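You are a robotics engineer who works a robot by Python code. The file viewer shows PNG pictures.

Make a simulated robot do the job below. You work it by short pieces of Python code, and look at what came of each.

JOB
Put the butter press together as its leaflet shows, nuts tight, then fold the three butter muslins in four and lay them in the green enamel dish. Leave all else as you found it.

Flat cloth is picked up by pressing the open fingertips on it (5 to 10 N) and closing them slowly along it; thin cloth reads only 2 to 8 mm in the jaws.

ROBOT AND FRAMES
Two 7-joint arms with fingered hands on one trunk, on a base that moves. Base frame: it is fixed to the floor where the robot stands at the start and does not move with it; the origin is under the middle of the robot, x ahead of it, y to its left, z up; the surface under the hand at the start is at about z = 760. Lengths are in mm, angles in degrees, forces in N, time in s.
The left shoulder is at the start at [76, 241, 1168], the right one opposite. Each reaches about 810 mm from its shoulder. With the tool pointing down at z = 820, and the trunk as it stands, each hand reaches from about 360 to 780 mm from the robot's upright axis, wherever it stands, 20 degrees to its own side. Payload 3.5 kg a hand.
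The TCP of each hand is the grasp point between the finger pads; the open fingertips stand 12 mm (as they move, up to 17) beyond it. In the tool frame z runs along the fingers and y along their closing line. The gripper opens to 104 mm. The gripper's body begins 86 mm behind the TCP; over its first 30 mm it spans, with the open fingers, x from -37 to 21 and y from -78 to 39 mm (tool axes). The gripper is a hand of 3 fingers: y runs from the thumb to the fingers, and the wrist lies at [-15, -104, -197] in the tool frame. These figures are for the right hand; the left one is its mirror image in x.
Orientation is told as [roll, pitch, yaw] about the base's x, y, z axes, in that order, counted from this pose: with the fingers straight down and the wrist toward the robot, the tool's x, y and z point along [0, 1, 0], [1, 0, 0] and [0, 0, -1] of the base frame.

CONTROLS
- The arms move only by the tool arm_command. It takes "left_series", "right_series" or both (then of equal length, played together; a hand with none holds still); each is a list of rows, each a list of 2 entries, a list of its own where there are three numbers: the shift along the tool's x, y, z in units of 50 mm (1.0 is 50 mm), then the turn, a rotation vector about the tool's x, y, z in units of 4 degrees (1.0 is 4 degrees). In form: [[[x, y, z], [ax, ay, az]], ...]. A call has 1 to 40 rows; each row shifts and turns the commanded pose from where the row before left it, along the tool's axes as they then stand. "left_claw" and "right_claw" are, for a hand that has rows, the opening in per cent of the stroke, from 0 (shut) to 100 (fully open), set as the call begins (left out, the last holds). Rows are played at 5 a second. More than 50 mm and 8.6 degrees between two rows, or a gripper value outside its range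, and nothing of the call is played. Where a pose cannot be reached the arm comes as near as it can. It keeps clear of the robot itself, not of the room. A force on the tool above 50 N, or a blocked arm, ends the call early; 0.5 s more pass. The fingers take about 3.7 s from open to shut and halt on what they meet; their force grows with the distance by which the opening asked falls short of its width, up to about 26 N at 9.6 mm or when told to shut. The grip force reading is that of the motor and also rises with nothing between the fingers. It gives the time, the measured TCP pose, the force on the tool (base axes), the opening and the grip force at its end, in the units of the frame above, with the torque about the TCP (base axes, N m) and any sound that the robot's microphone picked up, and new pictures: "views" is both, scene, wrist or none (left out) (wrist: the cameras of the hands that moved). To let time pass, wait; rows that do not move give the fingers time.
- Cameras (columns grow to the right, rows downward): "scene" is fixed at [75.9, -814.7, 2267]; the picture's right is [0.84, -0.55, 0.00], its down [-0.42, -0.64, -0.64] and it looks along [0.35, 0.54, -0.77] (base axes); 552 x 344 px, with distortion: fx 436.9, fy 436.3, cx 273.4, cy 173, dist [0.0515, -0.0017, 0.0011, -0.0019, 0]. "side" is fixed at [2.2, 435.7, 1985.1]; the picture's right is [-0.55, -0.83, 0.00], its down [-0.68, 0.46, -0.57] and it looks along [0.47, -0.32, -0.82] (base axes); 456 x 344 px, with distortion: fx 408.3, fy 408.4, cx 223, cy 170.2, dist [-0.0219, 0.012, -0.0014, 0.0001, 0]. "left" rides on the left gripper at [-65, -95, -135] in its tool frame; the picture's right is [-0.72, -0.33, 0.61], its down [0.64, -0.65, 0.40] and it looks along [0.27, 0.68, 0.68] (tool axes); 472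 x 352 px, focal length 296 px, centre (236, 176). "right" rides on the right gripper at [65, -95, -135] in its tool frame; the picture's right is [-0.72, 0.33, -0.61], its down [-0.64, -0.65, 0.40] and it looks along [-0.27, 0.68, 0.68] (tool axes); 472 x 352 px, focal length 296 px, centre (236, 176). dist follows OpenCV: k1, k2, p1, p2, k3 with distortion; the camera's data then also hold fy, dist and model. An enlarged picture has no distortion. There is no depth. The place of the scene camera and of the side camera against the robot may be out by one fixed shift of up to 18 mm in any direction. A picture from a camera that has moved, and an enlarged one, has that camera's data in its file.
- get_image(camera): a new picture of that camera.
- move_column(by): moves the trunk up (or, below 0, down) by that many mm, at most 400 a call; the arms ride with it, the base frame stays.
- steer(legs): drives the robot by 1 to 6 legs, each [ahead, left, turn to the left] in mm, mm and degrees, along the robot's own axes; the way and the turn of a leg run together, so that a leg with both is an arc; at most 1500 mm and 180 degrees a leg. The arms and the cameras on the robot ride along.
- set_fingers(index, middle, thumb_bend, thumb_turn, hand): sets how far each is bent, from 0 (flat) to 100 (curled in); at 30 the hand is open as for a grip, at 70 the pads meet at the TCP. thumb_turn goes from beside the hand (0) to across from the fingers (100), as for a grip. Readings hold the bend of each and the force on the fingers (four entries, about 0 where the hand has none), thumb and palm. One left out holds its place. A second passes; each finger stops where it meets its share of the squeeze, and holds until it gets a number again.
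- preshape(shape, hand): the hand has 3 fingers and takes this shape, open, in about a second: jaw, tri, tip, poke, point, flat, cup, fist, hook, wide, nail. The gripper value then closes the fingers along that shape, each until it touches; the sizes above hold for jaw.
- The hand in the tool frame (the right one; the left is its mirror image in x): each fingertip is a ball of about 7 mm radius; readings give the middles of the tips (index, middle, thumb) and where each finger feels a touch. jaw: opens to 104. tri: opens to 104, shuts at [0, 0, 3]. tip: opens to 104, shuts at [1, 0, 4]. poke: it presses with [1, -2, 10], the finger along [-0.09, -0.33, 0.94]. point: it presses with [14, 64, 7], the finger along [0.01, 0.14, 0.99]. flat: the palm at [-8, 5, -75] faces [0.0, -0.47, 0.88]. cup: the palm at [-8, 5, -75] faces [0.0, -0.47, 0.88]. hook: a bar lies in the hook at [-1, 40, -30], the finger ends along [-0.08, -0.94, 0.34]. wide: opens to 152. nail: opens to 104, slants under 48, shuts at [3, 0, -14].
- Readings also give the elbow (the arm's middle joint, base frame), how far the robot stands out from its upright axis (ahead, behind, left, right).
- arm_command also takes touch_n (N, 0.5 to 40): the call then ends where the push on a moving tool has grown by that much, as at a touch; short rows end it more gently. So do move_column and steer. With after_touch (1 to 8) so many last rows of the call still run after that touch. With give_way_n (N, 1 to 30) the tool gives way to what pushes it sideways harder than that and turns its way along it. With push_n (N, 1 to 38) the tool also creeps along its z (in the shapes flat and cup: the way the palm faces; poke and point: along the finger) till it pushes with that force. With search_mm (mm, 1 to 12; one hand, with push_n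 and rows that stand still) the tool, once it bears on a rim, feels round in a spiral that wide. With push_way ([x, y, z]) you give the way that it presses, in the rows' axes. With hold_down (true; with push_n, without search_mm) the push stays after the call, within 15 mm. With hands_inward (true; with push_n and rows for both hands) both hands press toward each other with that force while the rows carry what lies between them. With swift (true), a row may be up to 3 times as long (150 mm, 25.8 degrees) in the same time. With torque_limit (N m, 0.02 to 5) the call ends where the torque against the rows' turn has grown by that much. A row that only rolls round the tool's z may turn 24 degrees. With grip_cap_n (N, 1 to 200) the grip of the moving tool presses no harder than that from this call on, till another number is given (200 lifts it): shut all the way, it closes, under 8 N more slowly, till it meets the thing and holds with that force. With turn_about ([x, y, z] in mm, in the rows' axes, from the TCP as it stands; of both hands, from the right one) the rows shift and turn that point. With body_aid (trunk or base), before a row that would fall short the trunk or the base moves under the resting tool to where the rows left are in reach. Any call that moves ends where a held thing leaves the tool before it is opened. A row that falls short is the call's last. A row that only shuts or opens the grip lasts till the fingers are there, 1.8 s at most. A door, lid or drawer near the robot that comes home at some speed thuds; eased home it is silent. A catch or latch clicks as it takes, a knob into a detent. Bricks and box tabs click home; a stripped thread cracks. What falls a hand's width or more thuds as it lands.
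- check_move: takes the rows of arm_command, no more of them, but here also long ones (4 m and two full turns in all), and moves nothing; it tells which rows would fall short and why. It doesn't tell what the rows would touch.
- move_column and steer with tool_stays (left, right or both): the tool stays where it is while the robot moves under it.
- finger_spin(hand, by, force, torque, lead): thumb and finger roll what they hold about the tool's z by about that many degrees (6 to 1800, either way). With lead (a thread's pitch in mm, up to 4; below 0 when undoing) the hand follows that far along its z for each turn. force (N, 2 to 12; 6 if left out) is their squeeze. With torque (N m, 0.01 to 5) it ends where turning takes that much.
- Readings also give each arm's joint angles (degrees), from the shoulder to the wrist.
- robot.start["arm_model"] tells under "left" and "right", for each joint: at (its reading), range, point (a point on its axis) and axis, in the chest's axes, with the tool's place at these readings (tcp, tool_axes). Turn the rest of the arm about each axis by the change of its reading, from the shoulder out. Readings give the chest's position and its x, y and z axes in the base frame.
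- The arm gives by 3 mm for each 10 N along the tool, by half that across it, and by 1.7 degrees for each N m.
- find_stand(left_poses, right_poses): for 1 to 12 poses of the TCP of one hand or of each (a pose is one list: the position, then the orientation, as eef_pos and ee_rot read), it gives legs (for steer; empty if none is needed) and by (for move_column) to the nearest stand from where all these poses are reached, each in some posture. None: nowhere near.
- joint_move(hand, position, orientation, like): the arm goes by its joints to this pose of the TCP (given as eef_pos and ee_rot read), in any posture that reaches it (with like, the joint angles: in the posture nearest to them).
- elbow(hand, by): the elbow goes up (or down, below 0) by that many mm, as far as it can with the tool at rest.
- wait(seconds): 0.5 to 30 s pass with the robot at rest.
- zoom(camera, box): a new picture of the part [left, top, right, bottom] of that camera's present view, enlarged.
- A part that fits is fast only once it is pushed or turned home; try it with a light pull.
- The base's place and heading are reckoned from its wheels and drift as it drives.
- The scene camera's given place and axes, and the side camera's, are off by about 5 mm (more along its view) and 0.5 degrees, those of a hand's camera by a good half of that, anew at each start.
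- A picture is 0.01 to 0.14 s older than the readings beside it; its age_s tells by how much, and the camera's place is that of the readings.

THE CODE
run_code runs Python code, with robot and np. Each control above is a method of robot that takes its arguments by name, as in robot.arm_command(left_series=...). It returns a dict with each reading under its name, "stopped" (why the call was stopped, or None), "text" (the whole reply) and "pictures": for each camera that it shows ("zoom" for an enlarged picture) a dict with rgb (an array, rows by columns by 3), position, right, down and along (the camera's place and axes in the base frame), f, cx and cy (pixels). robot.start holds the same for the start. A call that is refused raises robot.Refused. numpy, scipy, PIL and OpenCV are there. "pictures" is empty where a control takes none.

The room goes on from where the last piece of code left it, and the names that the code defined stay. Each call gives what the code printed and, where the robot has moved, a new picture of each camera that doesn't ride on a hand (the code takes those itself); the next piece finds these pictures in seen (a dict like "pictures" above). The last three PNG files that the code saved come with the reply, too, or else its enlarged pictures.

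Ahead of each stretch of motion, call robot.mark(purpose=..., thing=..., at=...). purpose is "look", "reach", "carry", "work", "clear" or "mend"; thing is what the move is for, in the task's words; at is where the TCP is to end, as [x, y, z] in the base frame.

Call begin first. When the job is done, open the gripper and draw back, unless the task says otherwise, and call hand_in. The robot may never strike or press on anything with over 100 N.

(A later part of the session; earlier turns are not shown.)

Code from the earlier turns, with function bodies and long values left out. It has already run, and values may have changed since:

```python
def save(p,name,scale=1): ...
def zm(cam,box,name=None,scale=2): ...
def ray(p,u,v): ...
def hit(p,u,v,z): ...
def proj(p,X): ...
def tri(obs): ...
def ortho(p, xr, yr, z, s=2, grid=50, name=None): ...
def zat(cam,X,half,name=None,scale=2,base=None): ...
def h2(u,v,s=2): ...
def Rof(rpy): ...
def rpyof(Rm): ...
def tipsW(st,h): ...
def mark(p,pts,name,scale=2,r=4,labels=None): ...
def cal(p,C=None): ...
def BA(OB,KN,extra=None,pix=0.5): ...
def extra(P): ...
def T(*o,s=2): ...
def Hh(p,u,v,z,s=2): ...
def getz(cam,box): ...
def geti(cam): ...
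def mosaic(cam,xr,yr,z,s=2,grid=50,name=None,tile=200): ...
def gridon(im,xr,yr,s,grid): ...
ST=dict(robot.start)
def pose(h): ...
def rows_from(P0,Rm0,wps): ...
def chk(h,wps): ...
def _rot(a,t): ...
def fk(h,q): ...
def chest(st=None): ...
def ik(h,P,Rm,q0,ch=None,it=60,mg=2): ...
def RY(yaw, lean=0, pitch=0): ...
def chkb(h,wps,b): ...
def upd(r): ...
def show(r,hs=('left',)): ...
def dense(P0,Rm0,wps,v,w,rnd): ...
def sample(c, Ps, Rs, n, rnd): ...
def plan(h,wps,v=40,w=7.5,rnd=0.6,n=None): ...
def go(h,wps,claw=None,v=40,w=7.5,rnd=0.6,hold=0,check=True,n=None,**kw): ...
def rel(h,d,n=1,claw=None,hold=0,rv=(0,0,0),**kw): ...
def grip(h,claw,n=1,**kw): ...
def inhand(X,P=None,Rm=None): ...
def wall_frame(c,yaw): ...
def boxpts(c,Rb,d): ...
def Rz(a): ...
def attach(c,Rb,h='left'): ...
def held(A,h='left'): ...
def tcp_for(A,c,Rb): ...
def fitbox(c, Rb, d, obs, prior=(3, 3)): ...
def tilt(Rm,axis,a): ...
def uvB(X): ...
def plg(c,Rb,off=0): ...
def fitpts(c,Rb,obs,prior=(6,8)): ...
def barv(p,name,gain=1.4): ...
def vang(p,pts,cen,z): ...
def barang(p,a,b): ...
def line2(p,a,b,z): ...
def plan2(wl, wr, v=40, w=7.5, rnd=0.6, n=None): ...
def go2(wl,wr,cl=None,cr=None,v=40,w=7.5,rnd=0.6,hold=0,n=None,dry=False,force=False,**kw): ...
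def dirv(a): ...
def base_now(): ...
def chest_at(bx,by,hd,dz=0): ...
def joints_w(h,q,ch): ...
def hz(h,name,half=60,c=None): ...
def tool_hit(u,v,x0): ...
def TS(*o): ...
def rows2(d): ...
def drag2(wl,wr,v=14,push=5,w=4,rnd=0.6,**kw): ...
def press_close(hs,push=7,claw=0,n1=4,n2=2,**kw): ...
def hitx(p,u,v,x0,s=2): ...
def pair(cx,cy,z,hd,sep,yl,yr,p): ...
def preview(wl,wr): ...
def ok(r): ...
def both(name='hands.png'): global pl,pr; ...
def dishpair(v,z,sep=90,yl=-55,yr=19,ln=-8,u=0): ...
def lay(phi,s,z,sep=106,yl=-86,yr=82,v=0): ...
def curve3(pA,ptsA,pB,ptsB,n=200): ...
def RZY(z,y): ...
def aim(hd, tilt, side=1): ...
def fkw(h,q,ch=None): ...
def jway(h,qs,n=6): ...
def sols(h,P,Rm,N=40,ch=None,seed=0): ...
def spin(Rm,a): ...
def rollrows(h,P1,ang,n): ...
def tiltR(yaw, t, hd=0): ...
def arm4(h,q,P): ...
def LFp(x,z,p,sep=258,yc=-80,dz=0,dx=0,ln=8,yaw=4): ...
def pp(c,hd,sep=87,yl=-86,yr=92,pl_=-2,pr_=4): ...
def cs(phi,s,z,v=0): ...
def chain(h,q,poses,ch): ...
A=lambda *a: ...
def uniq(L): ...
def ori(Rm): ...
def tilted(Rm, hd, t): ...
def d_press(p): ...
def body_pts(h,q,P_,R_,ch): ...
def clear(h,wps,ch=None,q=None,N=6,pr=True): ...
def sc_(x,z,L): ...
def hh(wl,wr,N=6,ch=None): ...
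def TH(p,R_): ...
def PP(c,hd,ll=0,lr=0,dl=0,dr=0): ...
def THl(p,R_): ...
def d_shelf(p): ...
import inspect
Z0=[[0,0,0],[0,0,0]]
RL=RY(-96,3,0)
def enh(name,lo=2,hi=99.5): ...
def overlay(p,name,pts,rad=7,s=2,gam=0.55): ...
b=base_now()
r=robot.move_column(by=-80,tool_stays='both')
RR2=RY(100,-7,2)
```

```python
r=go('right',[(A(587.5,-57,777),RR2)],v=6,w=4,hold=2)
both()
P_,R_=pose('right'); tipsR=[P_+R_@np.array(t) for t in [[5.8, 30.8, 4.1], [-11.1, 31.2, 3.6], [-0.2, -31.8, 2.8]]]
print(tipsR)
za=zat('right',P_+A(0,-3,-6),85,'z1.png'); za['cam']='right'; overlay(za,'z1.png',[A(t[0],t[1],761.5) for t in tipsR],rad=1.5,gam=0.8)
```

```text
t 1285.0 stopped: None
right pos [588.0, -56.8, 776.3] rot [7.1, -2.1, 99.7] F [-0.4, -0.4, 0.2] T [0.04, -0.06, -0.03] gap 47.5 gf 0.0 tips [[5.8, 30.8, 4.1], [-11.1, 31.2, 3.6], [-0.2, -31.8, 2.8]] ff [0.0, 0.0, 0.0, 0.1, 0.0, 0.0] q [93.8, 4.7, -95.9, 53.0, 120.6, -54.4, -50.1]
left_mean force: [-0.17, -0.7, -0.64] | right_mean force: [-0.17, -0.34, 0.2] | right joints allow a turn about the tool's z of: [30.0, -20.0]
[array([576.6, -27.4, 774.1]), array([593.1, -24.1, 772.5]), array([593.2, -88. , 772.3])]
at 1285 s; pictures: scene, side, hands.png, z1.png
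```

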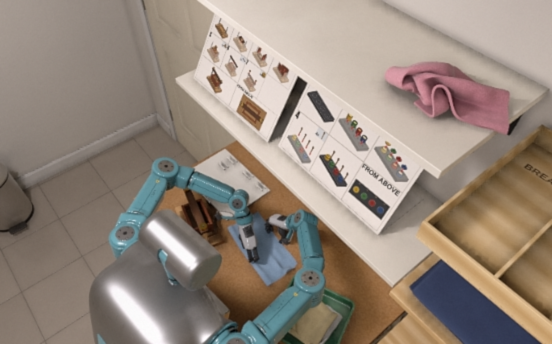

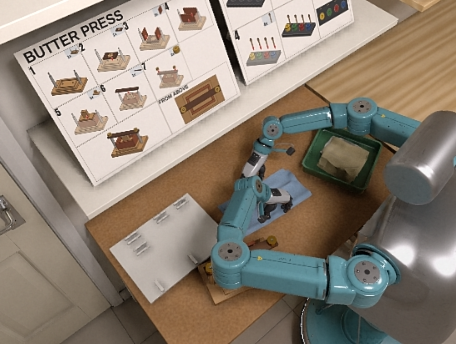

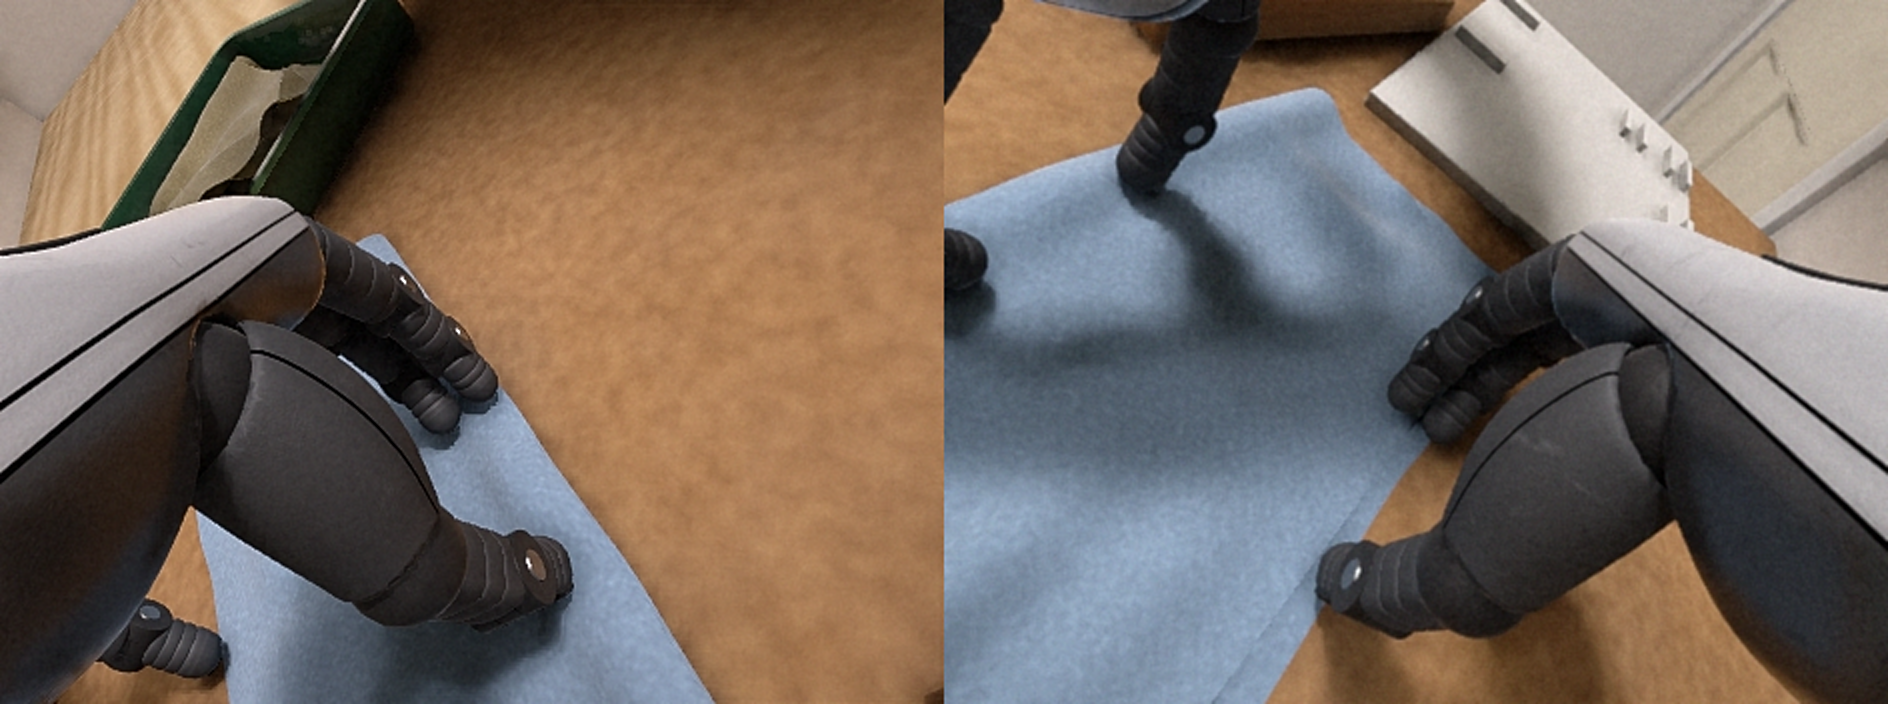

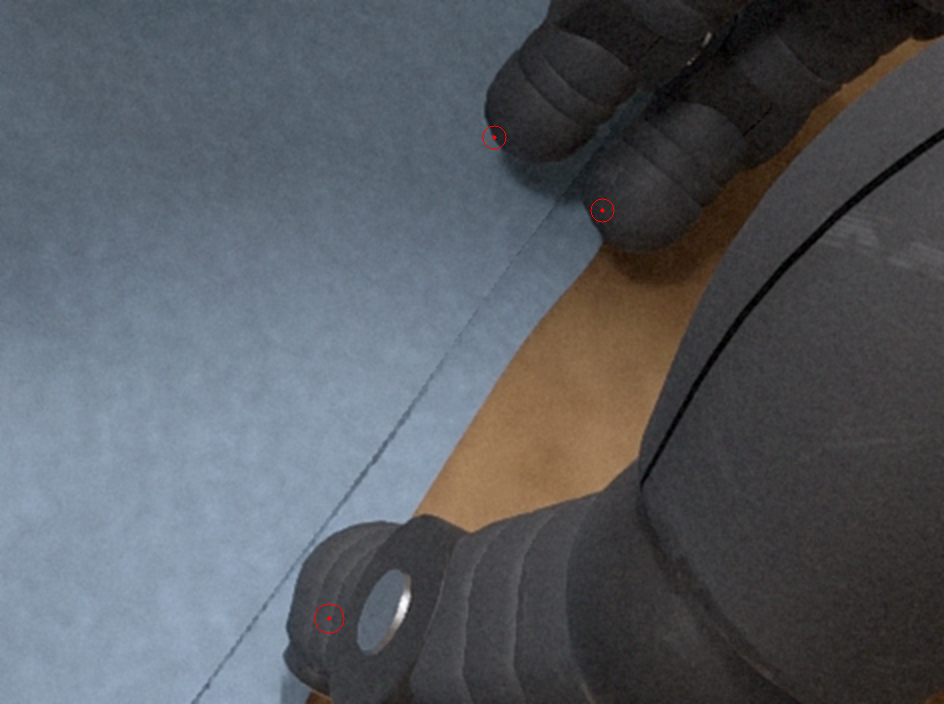

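```python
robot.mark(purpose='reach',thing='blue butter muslin',at=[587,-57,770])
r=robot.arm_command(left_series=[Z0]*7,right_series=[Z0]*7,push_n=5.5); upd(r); show(r)
both()
print([ (k,v) for k,v in r.items() if 'touch' in k or 'feel' in k])
```

```text
t 1286.9 stopped: None
left pos [459.4, -62.7, 772.0] rot [-2.5, -0.3, -95.6] F [0.2, 0.0, 5.7] T [0.0, -0.11, 0.05] gap 46.4 gf 0.1 tips [[-5.7, 30.7, 3.6], [10.0, 31.2, 3.5], [0.3, -30.3, 3.7]] ff [0.0, 0.0, 0.1, 0.0, 0.1, 0.0] q [98.2, 38.5, -103.8, 101.0, 116.5, -52.1, -59.7]
left_mean force: [0.26, 0.16, 4.78] | right_mean force: [0.48, -0.35, 4.25] | right_touch: [-, -, [-5.3, -35.2, 12.4]] | left joints allow a turn about the tool's z of: [140.0, -30.0] | right joints allow a turn about the tool's z of: [30.0, -20.0]
[('right_touch', [None, None, [-5.3, -35.2, 12.4]])]
at 1287 s; pictures: scene, side, hands.png
```

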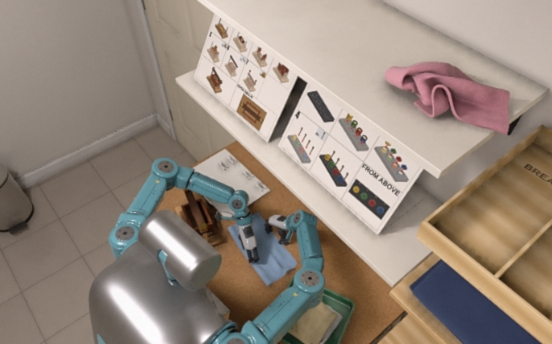

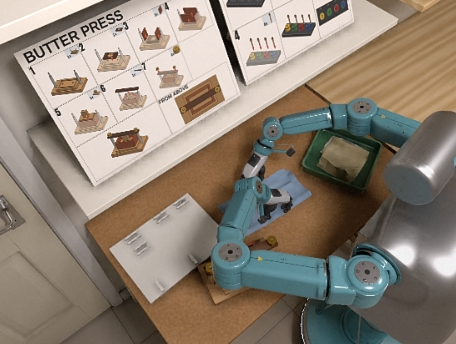

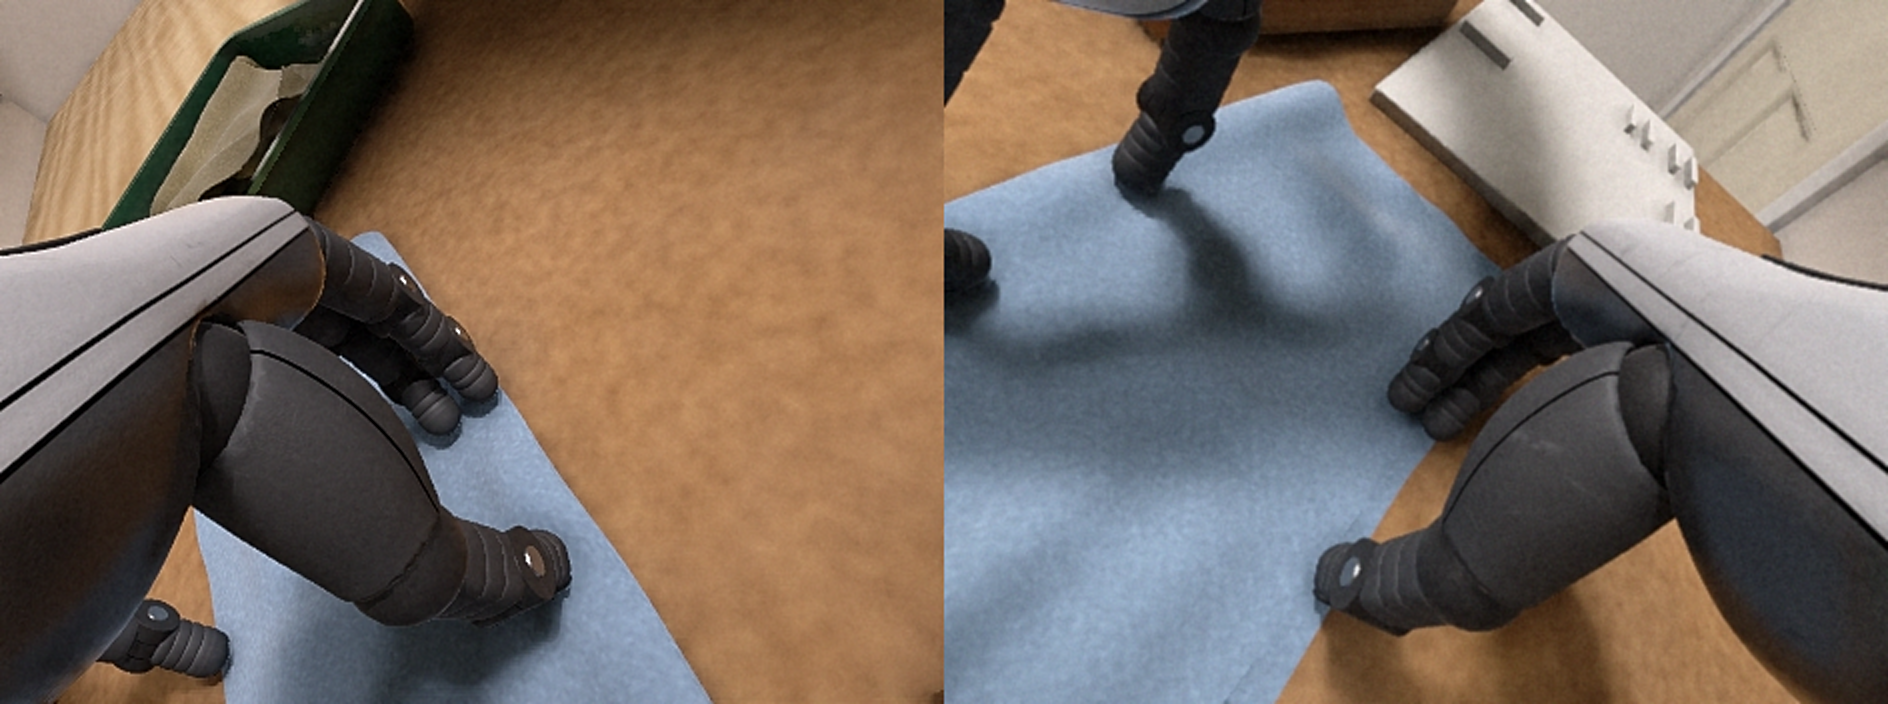

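```python
print(r['text'][:3000])
hz('right','hr.png',75)
zc=zat('left',[592,-85,765],22,'z3.png'); zc['cam']='left'
```

```text
t: 1286.9
left_eef_pos: [459.4, -62.7, 772.0]
left_ee_rot: [-2.5, -0.3, -95.6]
left_ft_force: [0.2, 0.0, 5.7]
left_mean force: [0.26, 0.16, 4.78]
left_ft_torque: [0.0, -0.11, 0.05]
left_finger_gap: 46.4
left_finger_force: 0.1
left_shape: jaw
left_bend: [51.0, 52.0, 53.0, 100.0]
left_finger forces: [0.0, 0.0, 0.1, 0.0, 0.1, 0.0]
left_fingertips: [[-5.7, 30.7, 3.6], [10.0, 31.2, 3.5], [0.3, -30.3, 3.7]]
left_joint angles: [98.2, 38.5, -103.8, 101.0, 116.5, -52.1, -59.7]
left_elbow: [306.1, 231.0, 1049.0]
right_eef_pos: [586.7, -56.5, 773.3]
right_ee_rot: [7.0, -1.9, 99.6]
right_ft_force: [1.1, -0.3, 5.4]
right_mean force: [0.48, -0.35, 4.25]
right_ft_torque: [-0.2, 0.04, 0.07]
right_finger_gap: 47.3
right_finger_force: 0.0
right_shape: jaw
right_bend: [52.0, 51.0, 53.0, 100.0]
right_finger forces: [0.0, 0.0, 0.0, 0.0, 0.6, 0.0]
right_fingertips: [[5.8, 30.8, 4.1], [-11.7, 31.1, 3.5], [-0.3, -32.2, 3.2]]
right_touch: [-, -, [-5.3, -35.2, 12.4]]
right_joint angles: [93.4, 4.5, -96.0, 52.8, 120.2, -54.2, -50.0]
right_elbow: [492.0, -386.0, 1022.0]
left joints allow a turn about the tool's z of: [140.0, -30.0]
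right joints allow a turn about the tool's z of: [30.0, -20.0]
trunk travel left (down, up): [-180.0, 575.0]
robot x, y, heading: [46.1, -245.2, 12.9]
stands out: [660.0, 240.0, 480.0, 300.0]
chest position: [130.3, -225.7, 1086.1]
chest axes: [[0.9464, 0.2133, -0.2426], [-0.2198, 0.9755, 0.0002], [0.2367, 0.0532, 0.9701]]
at 1287 s; pictures: hr.png, z3.png
```

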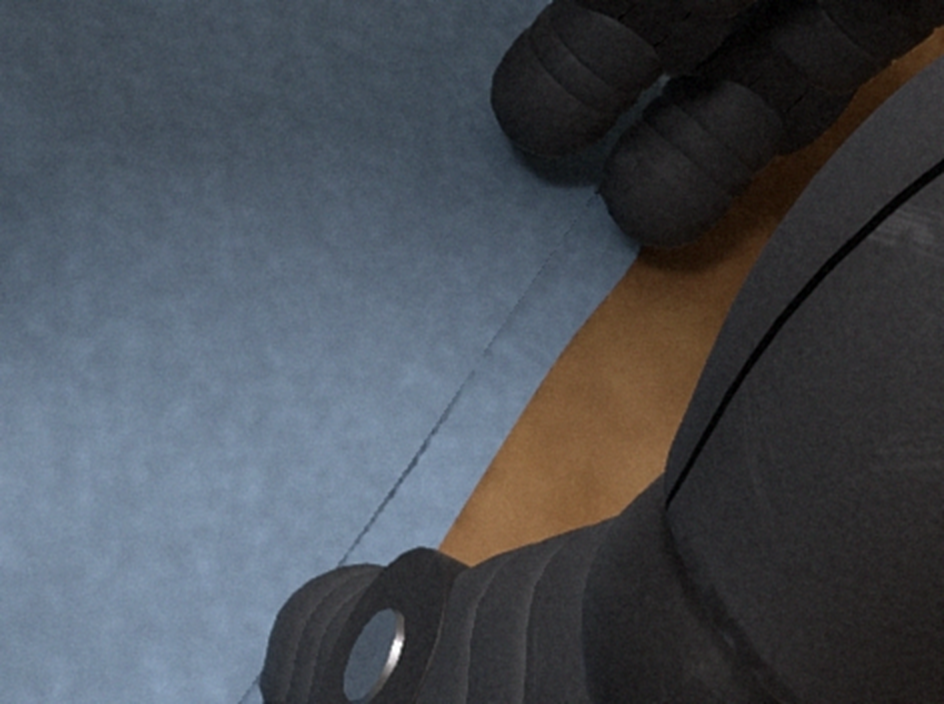

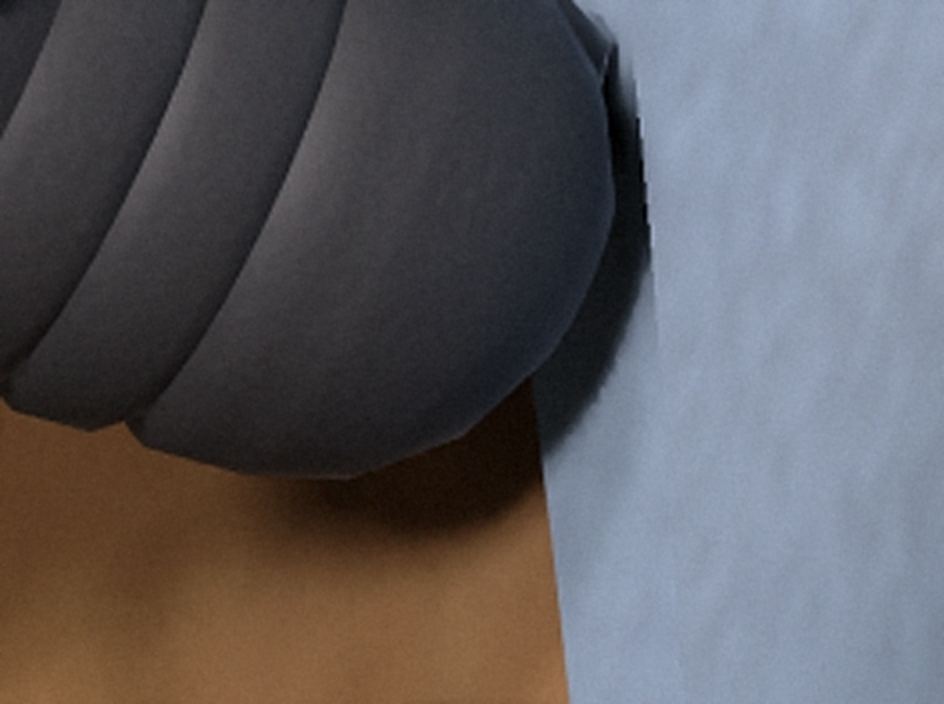

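```python
r=robot.arm_command(right_series=[[[0,0,0],[0.375,0,0]]]*2+[Z0]*3,push_n=6,turn_about=[0,-35,12]); upd(r)
for k in ('right_eef_pos','right_ee_rot','right_ft_force','right_ft_torque','right_finger forces','right_fingertips','right_touch','left_ft_force','left_ft_torque'): print(k,r.get(k))
hz('right','hr.png',75)
```

```text
right_eef_pos [587.0, -55.4, 772.9]
right_ee_rot [6.8, 0.4, 100.0]
right_ft_force [0.3, 0.5, 6.1]
right_ft_torque [0.22, 0.06, 0.08]
right_finger forces [0.1, 0.1, 0.0, 0.1, 0.0, 0.0]
right_fingertips [[5.8, 30.8, 4.1], [-11.1, 30.4, 2.6], [-0.5, -31.3, 2.5]]
right_touch None
left_ft_force [1.3, 0.4, 6.0]
left_ft_torque [-0.15, -0.09, 0.06]
at 1288 s; pictures: scene, side, hr.png
```

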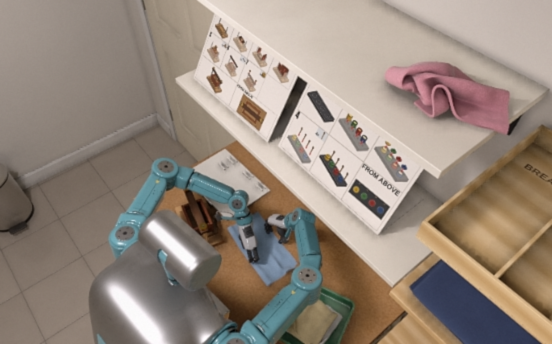

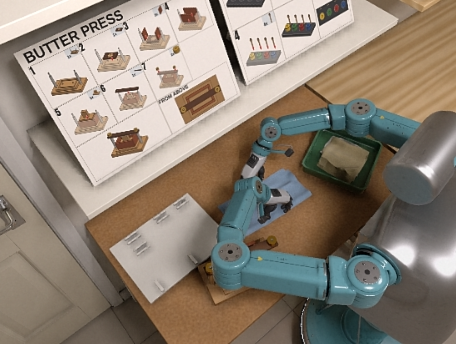

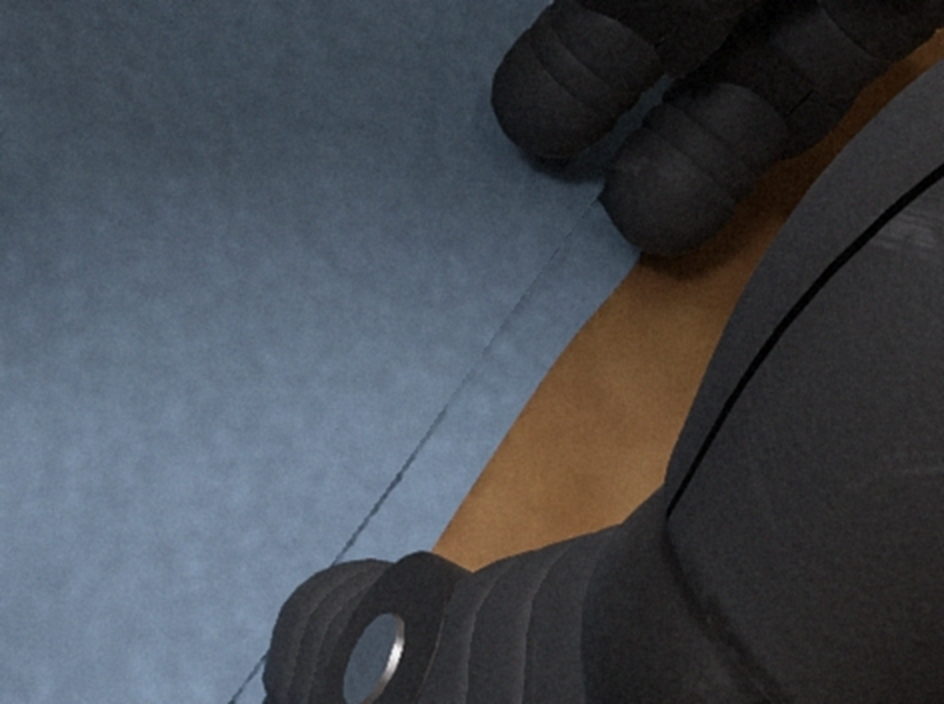

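```python
g=robot.get_image(camera='right'); print([k for k in g.keys()])
def tq(n=8):
    L=[];Rr=[]
    for i in range(n):
        g=robot.get_image(camera='right')
        if 'left_ft_torque' not in g: return None
        L.append(list(g['left_ft_force'])+list(g['left_ft_torque'])); Rr.append(list(g['right_ft_force'])+list(g['right_ft_torque']))
    np.set_printoptions(precision=2); print('L',np.mean(L,0),np.std(L,0)); print('R',np.mean(Rr,0),np.std(Rr,0)); np.set_printoptions(precision=1)
tq()
```

```text
['stopped', 'text', 'taken', 'pictures']
at 1288 s; pictures: none, as the robot has not moved
```

```python
r=robot.arm_command(right_series=[[[0,0,0],[-0.27,0,0]]]+[Z0]*2,left_series=[[[0,0,0],[-0.1,0,0]]]+[Z0]*2,push_n=7); upd(r)
def rd(r,hs=('left','right')):
    for h in hs:
        print(h,*[r.get(h+'_'+k) for k in ('eef_pos','ee_rot','ft_force','ft_torque','finger_gap','finger_force','fingertips','touch')])
rd(r)
```

```text
left [459.5, -62.7, 772.1] [-2.8, -0.8, -95.5] [-0.4, 2.7, 7.5] [-0.05, -0.07, 0.05] 47.5 0.1 [[-5.7, 30.7, 3.6], [10.3, 31.5, 4.3], [-0.8, -32.3, 2.7]] None
right [586.6, -55.3, 772.9] [6.9, -0.5, 100.0] [0.7, -1.2, 6.7] [0.23, 0.04, 0.05] 47.9 0.0 [[5.8, 30.8, 4.1], [-11.5, 29.2, 3.8], [-0.5, -31.3, 2.5]] None
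at 1289 s; pictures: scene, side
```

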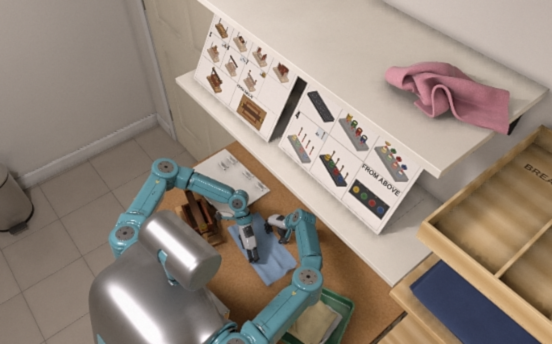

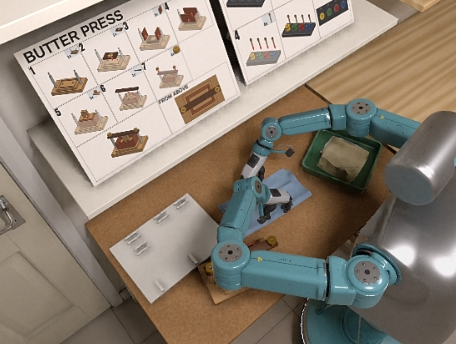

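```python
r=robot.arm_command(right_series=[[[0,0,0],[-0.18,0,0]]]+[Z0]*2,push_n=7.5); upd(r); rd(r)
```

```text
left [459.9, -62.6, 772.0] [-2.8, -0.5, -95.5] [0.8, 2.1, 6.5] [-0.05, -0.06, 0.08] 48.8 0.0 [[-5.7, 30.7, 3.6], [11.3, 33.5, 3.7], [-0.8, -32.3, 2.7]] None
right [586.5, -56.3, 772.8] [6.7, -1.0, 99.9] [-0.3, -2.1, 6.7] [0.23, 0.01, 0.03] 48.1 0.0 [[5.8, 30.8, 4.1], [-11.2, 30.5, 4.2], [-0.5, -31.3, 2.5]] None
at 1290 s; pictures: scene, side
```

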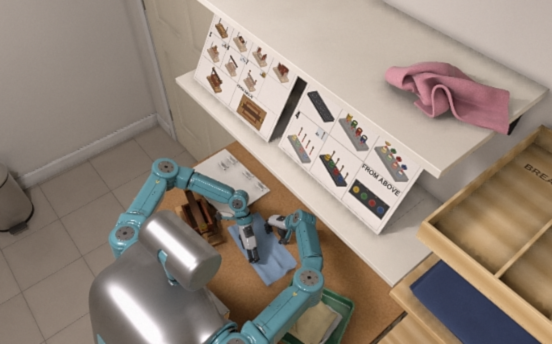

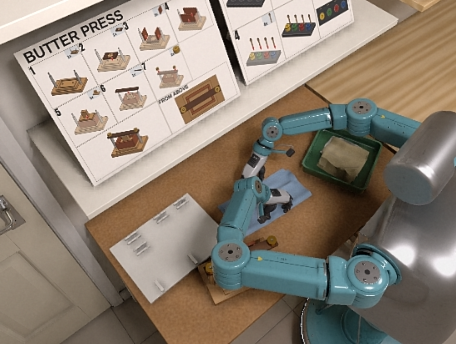

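```python
r=robot.arm_command(right_series=[[[0,0,0],[-0.2,0,0]]]+[Z0]*2,push_n=7.5); upd(r); rd(r)
```

```text
left [459.5, -63.2, 772.4] [-2.8, -0.9, -95.5] [0.6, 0.2, 5.3] [-0.18, -0.09, 0.03] 47.3 0.1 [[-5.7, 30.7, 3.6], [11.7, 32.5, 4.1], [-1.1, -30.5, 3.1]] None
right [586.9, -56.2, 772.8] [7.0, -1.8, 99.8] [-0.8, -2.4, 7.5] [0.09, -0.07, 0.02] 47.7 0.1 [[5.8, 30.8, 4.1], [-11.2, 30.5, 4.2], [-0.5, -31.3, 2.5]] None
at 1291 s; pictures: scene, side
```

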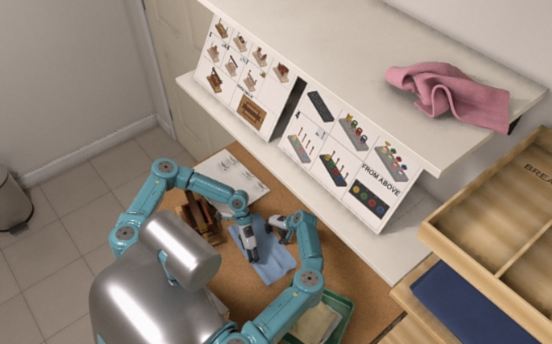

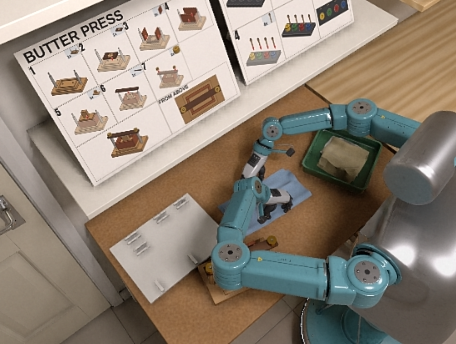

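```python
robot.mark(purpose='work',thing='blue butter muslin',at=[587,-56,772])
r=robot.arm_command(left_series=[[[0,0,0],[-0.15,0,0]]]+[Z0]*3,right_series=[Z0]*4,push_n=7,left_claw=22,right_claw=22); upd(r); rd(r)
both()
hz('right','hr.png',75)
```

```text
left [458.7, -62.9, 770.1] [-2.9, -1.4, -95.6] [-0.7, -1.0, 2.8] [-0.04, -0.1, 0.05] 21.4 5.0 [[-5.6, 9.8, 1.6], [10.8, 17.4, 1.6], [-0.9, -7.8, 0.3]] None
right [585.7, -53.8, 771.6] [7.0, -2.0, 99.9] [-0.7, 3.8, 4.9] [0.13, -0.05, 0.05] 22.3 5.6 [[5.9, 9.6, 1.7], [-10.8, 19.4, 2.6], [1.2, -7.4, 0.0]] None
at 1293 s; pictures: scene, side, hands.png, hr.png
```

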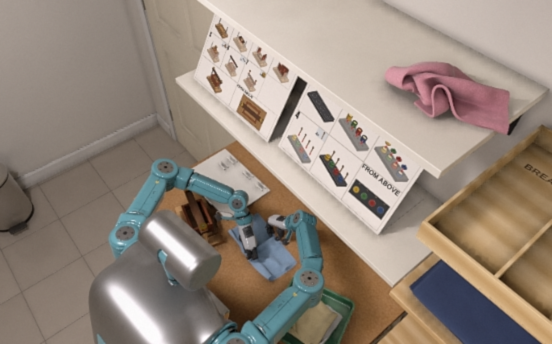

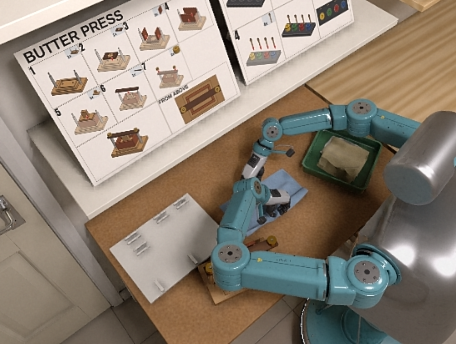

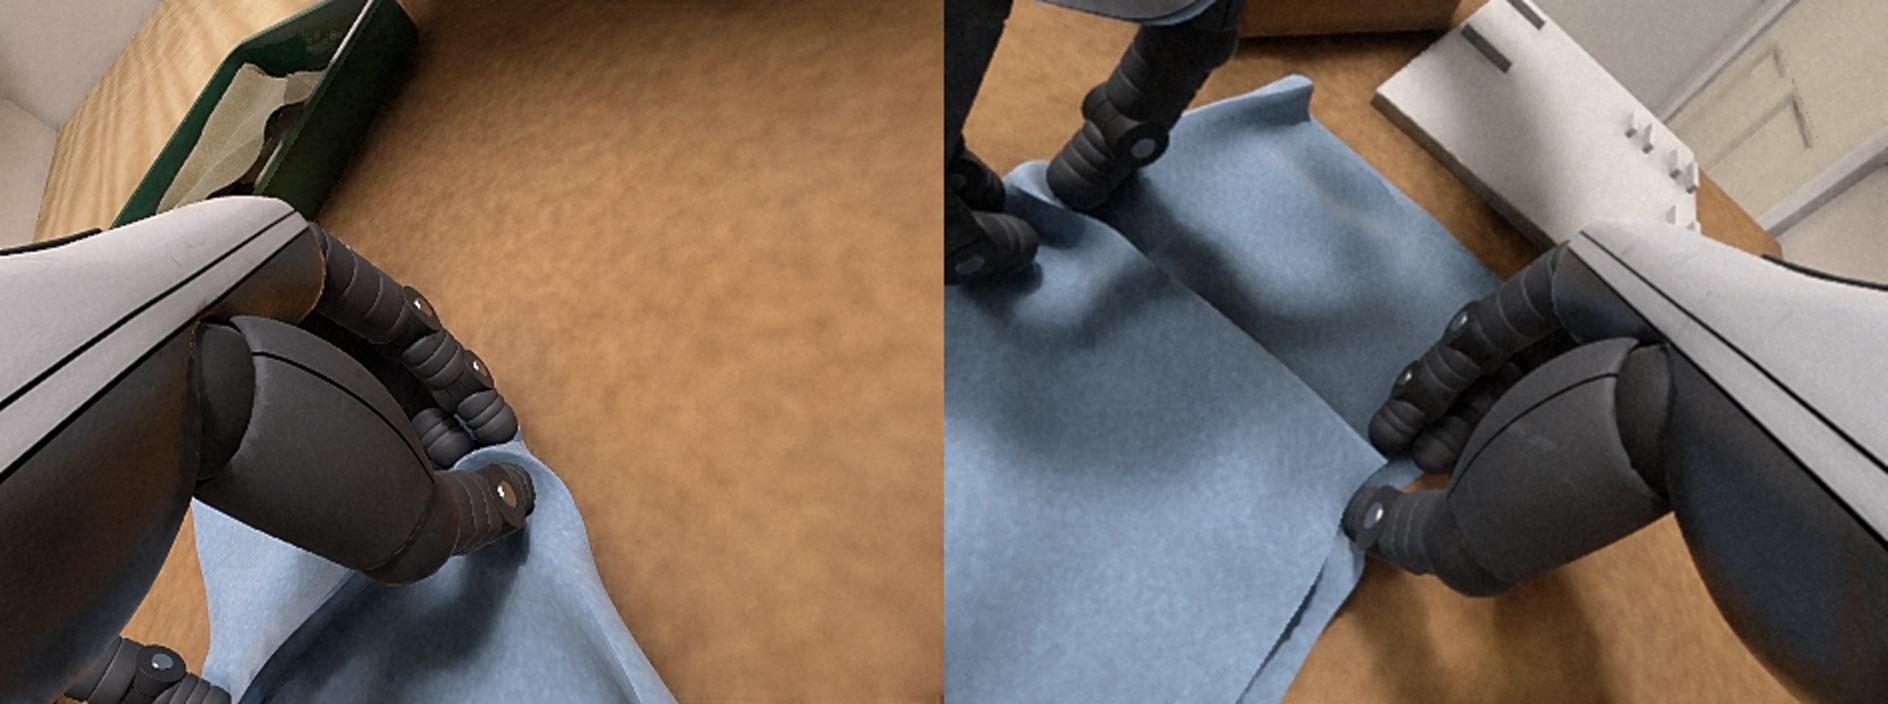

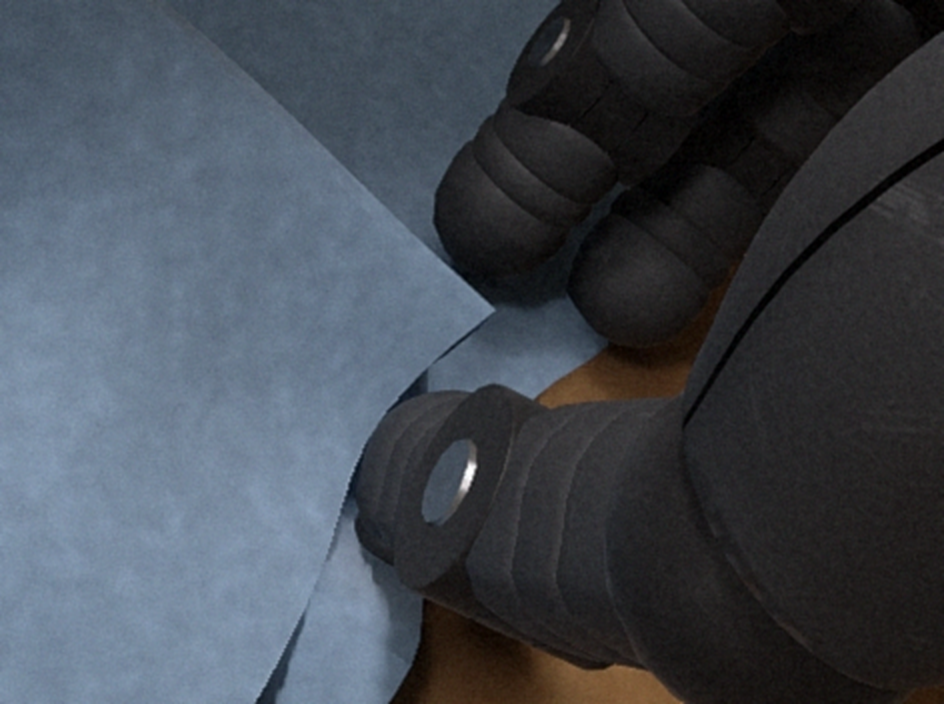

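```python
r=robot.arm_command(left_series=[Z0]*6,right_series=[Z0]*6,push_n=5,left_claw=0,right_claw=0); upd(r); rd(r)
both()
hz('right','hr.png',60)
ps=zat('side',[530,-60,770],70,'s1.png'); ps['cam']='side'
```

```text
left [458.8, -62.7, 770.5] [-3.0, -1.4, -95.6] [-1.5, 0.0, 4.4] [-0.05, -0.06, 0.03] 9.9 11.9 [[-5.9, 8.1, 2.9], [11.2, 10.6, 2.4], [-0.9, -5.9, 1.1]] None
right [585.5, -54.7, 771.6] [7.0, -1.8, 99.9] [-1.3, 3.6, 4.4] [0.06, -0.1, 0.03] 8.3 11.7 [[4.8, 7.2, 2.2], [-10.8, 9.2, 1.7], [-1.0, -2.1, -1.5]] None
at 1296 s; pictures: scene, side, hands.png, hr.png, s1.png
```

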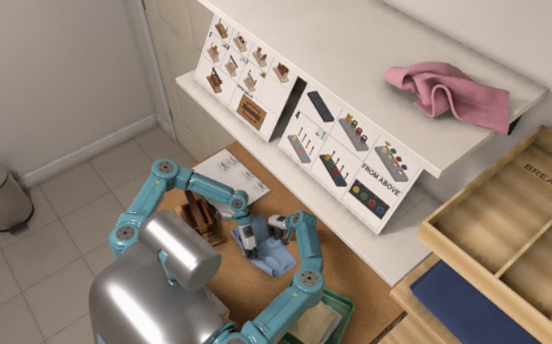

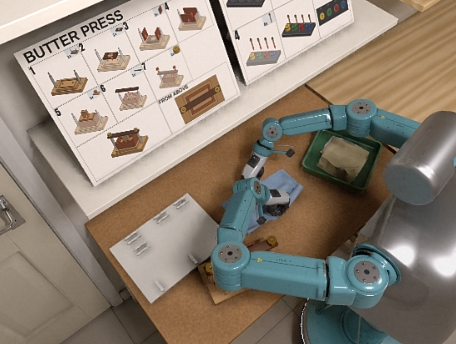

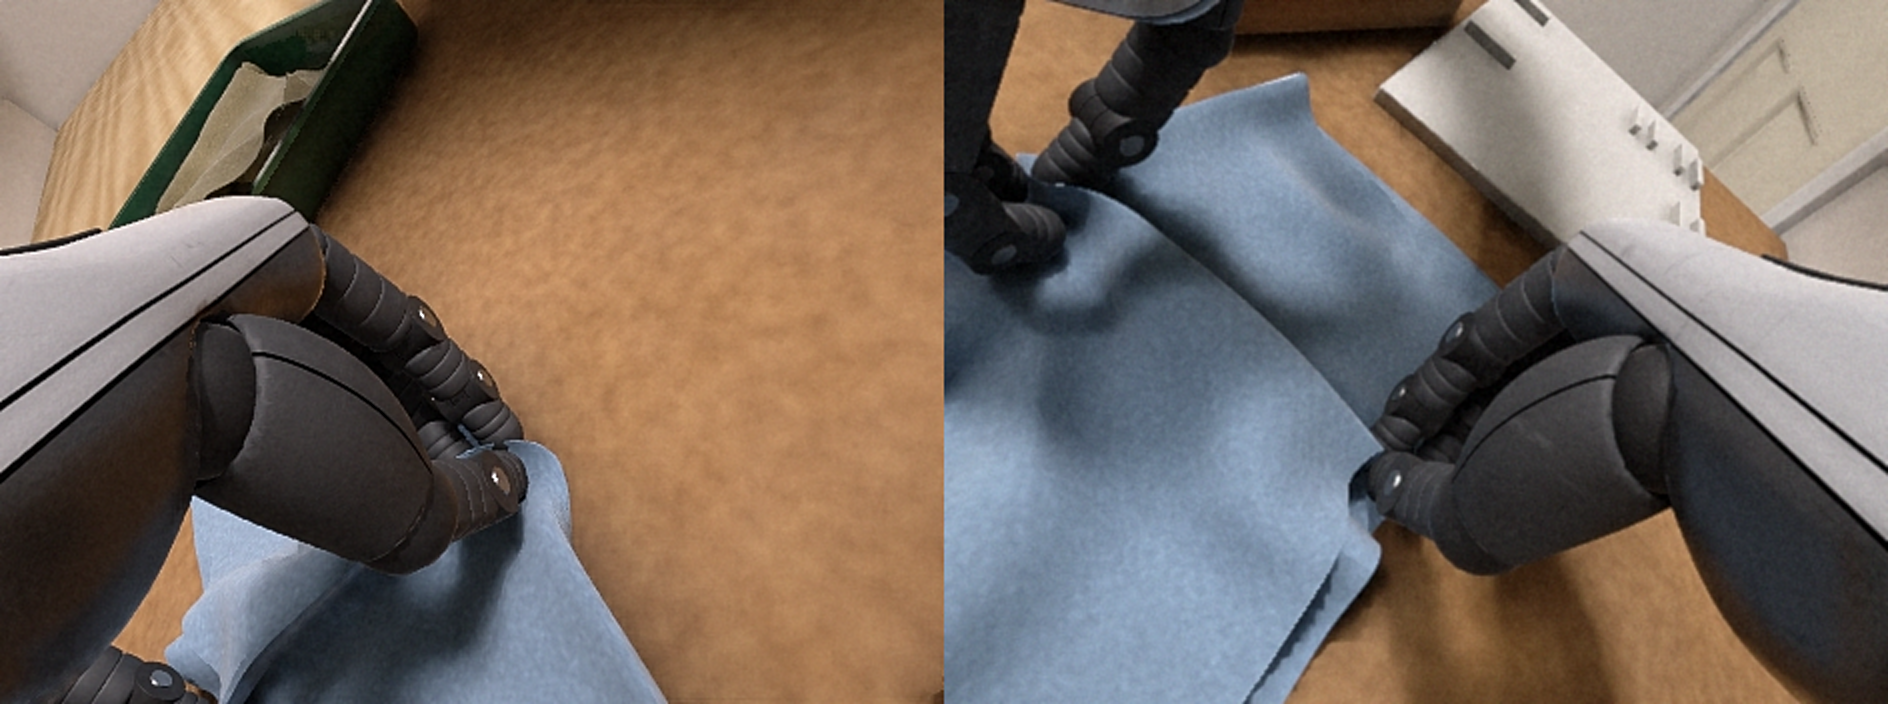

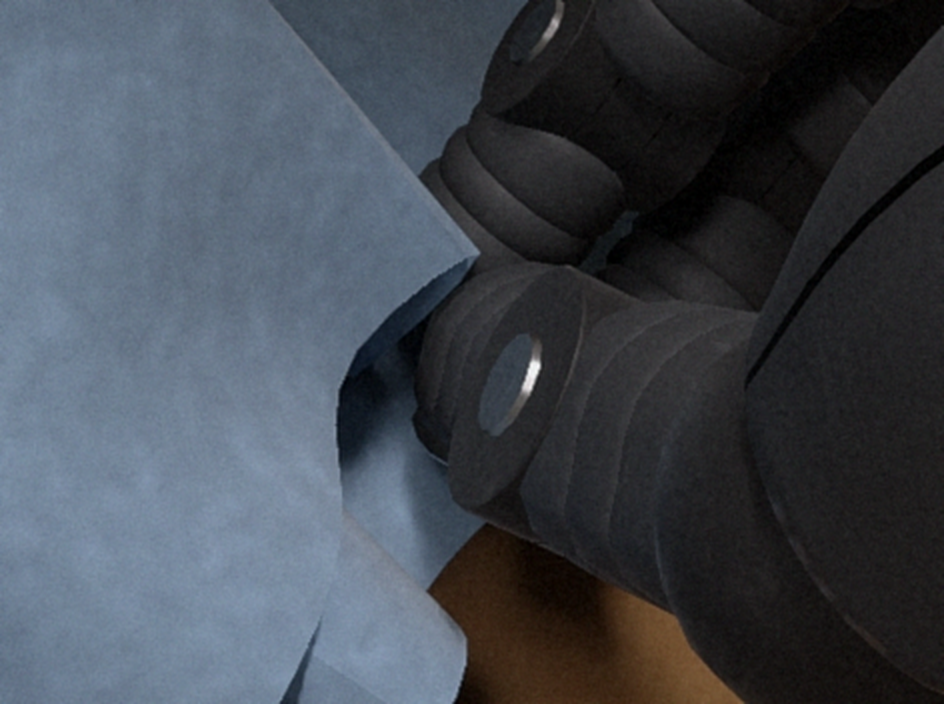

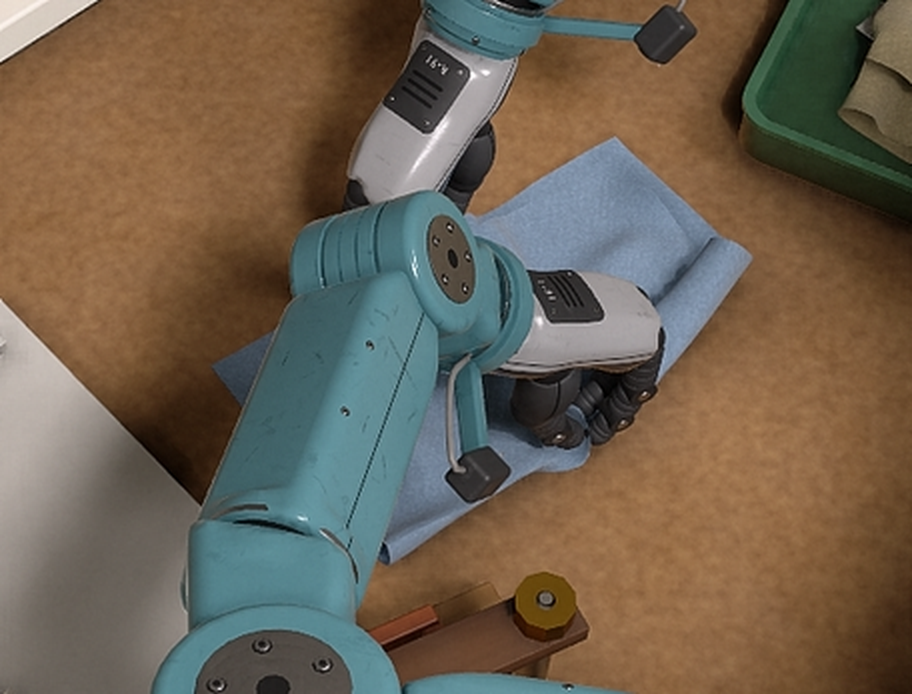

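```python
robot.mark(purpose='work',thing='blue butter muslin',at=[461,-63,806])
RL=RY(-95,3,1); RR2=RY(99,-6,1)
r=go2([(A(459.5,-63,785),RL),(A(461,-63,806),RL)],[(A(585.5,-55,786),RR2),(A(585,-56,807),RR2)],v=8,hold=1)
both()
ps=zat('side',[530,-60,790],70,'s1.png'); ps['cam']='side'
pc=zat('scene',[530,-60,790],55,'s2.png'); pc['cam']='scene'
```

```text
t 1296.6 stopped: stopped in row 4 (right hand): the held thing left the tool; the commanded pose is now the measured one
left pos [459.9, -62.3, 782.5] rot [-2.8, -0.8, -95.1] F [-0.1, -0.2, -1.1] T [-0.02, 0.03, -0.01] gap 9.4 gf 12.1 tips [[-5.9, 8.1, 2.9], [10.7, 9.5, 2.0], [-0.9, -5.9, 1.1]] ff [0.0, 0.0, 0.0, 0.1, 0.1, 0.0] q [98.8, 39.3, -102.6, 101.7, 117.1, -53.0, -58.8]
right pos [586.6, -57.1, 782.9] rot [6.2, -0.9, 98.9] F [0.8, 0.4, 0.4] T [-0.09, 0.08, 0.09] gap 0.0 gf 0.0 tips [[6.3, 5.4, 3.7], [-11.7, 5.3, 4.7], [-0.6, -7.0, 2.1]] ff [0.0, 0.1, 0.1, 0.1, 0.0, 0.0] q [94.9, 5.5, -96.1, 56.1, 117.8, -53.6, -46.0]
left joints allow a turn about the tool's z of: [140.0, -30.0] | right joints allow a turn about the tool's z of: [30.0, -20.0] | stopped in row 4 (right hand): the held thing left the tool; the commanded pose is now the measured one
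elbows [303.0, 233.0, 1052.0] [494.0, -391.0, 1030.0]
at 1297 s; pictures: scene, side, hands.png, s1.png, s2.png
```

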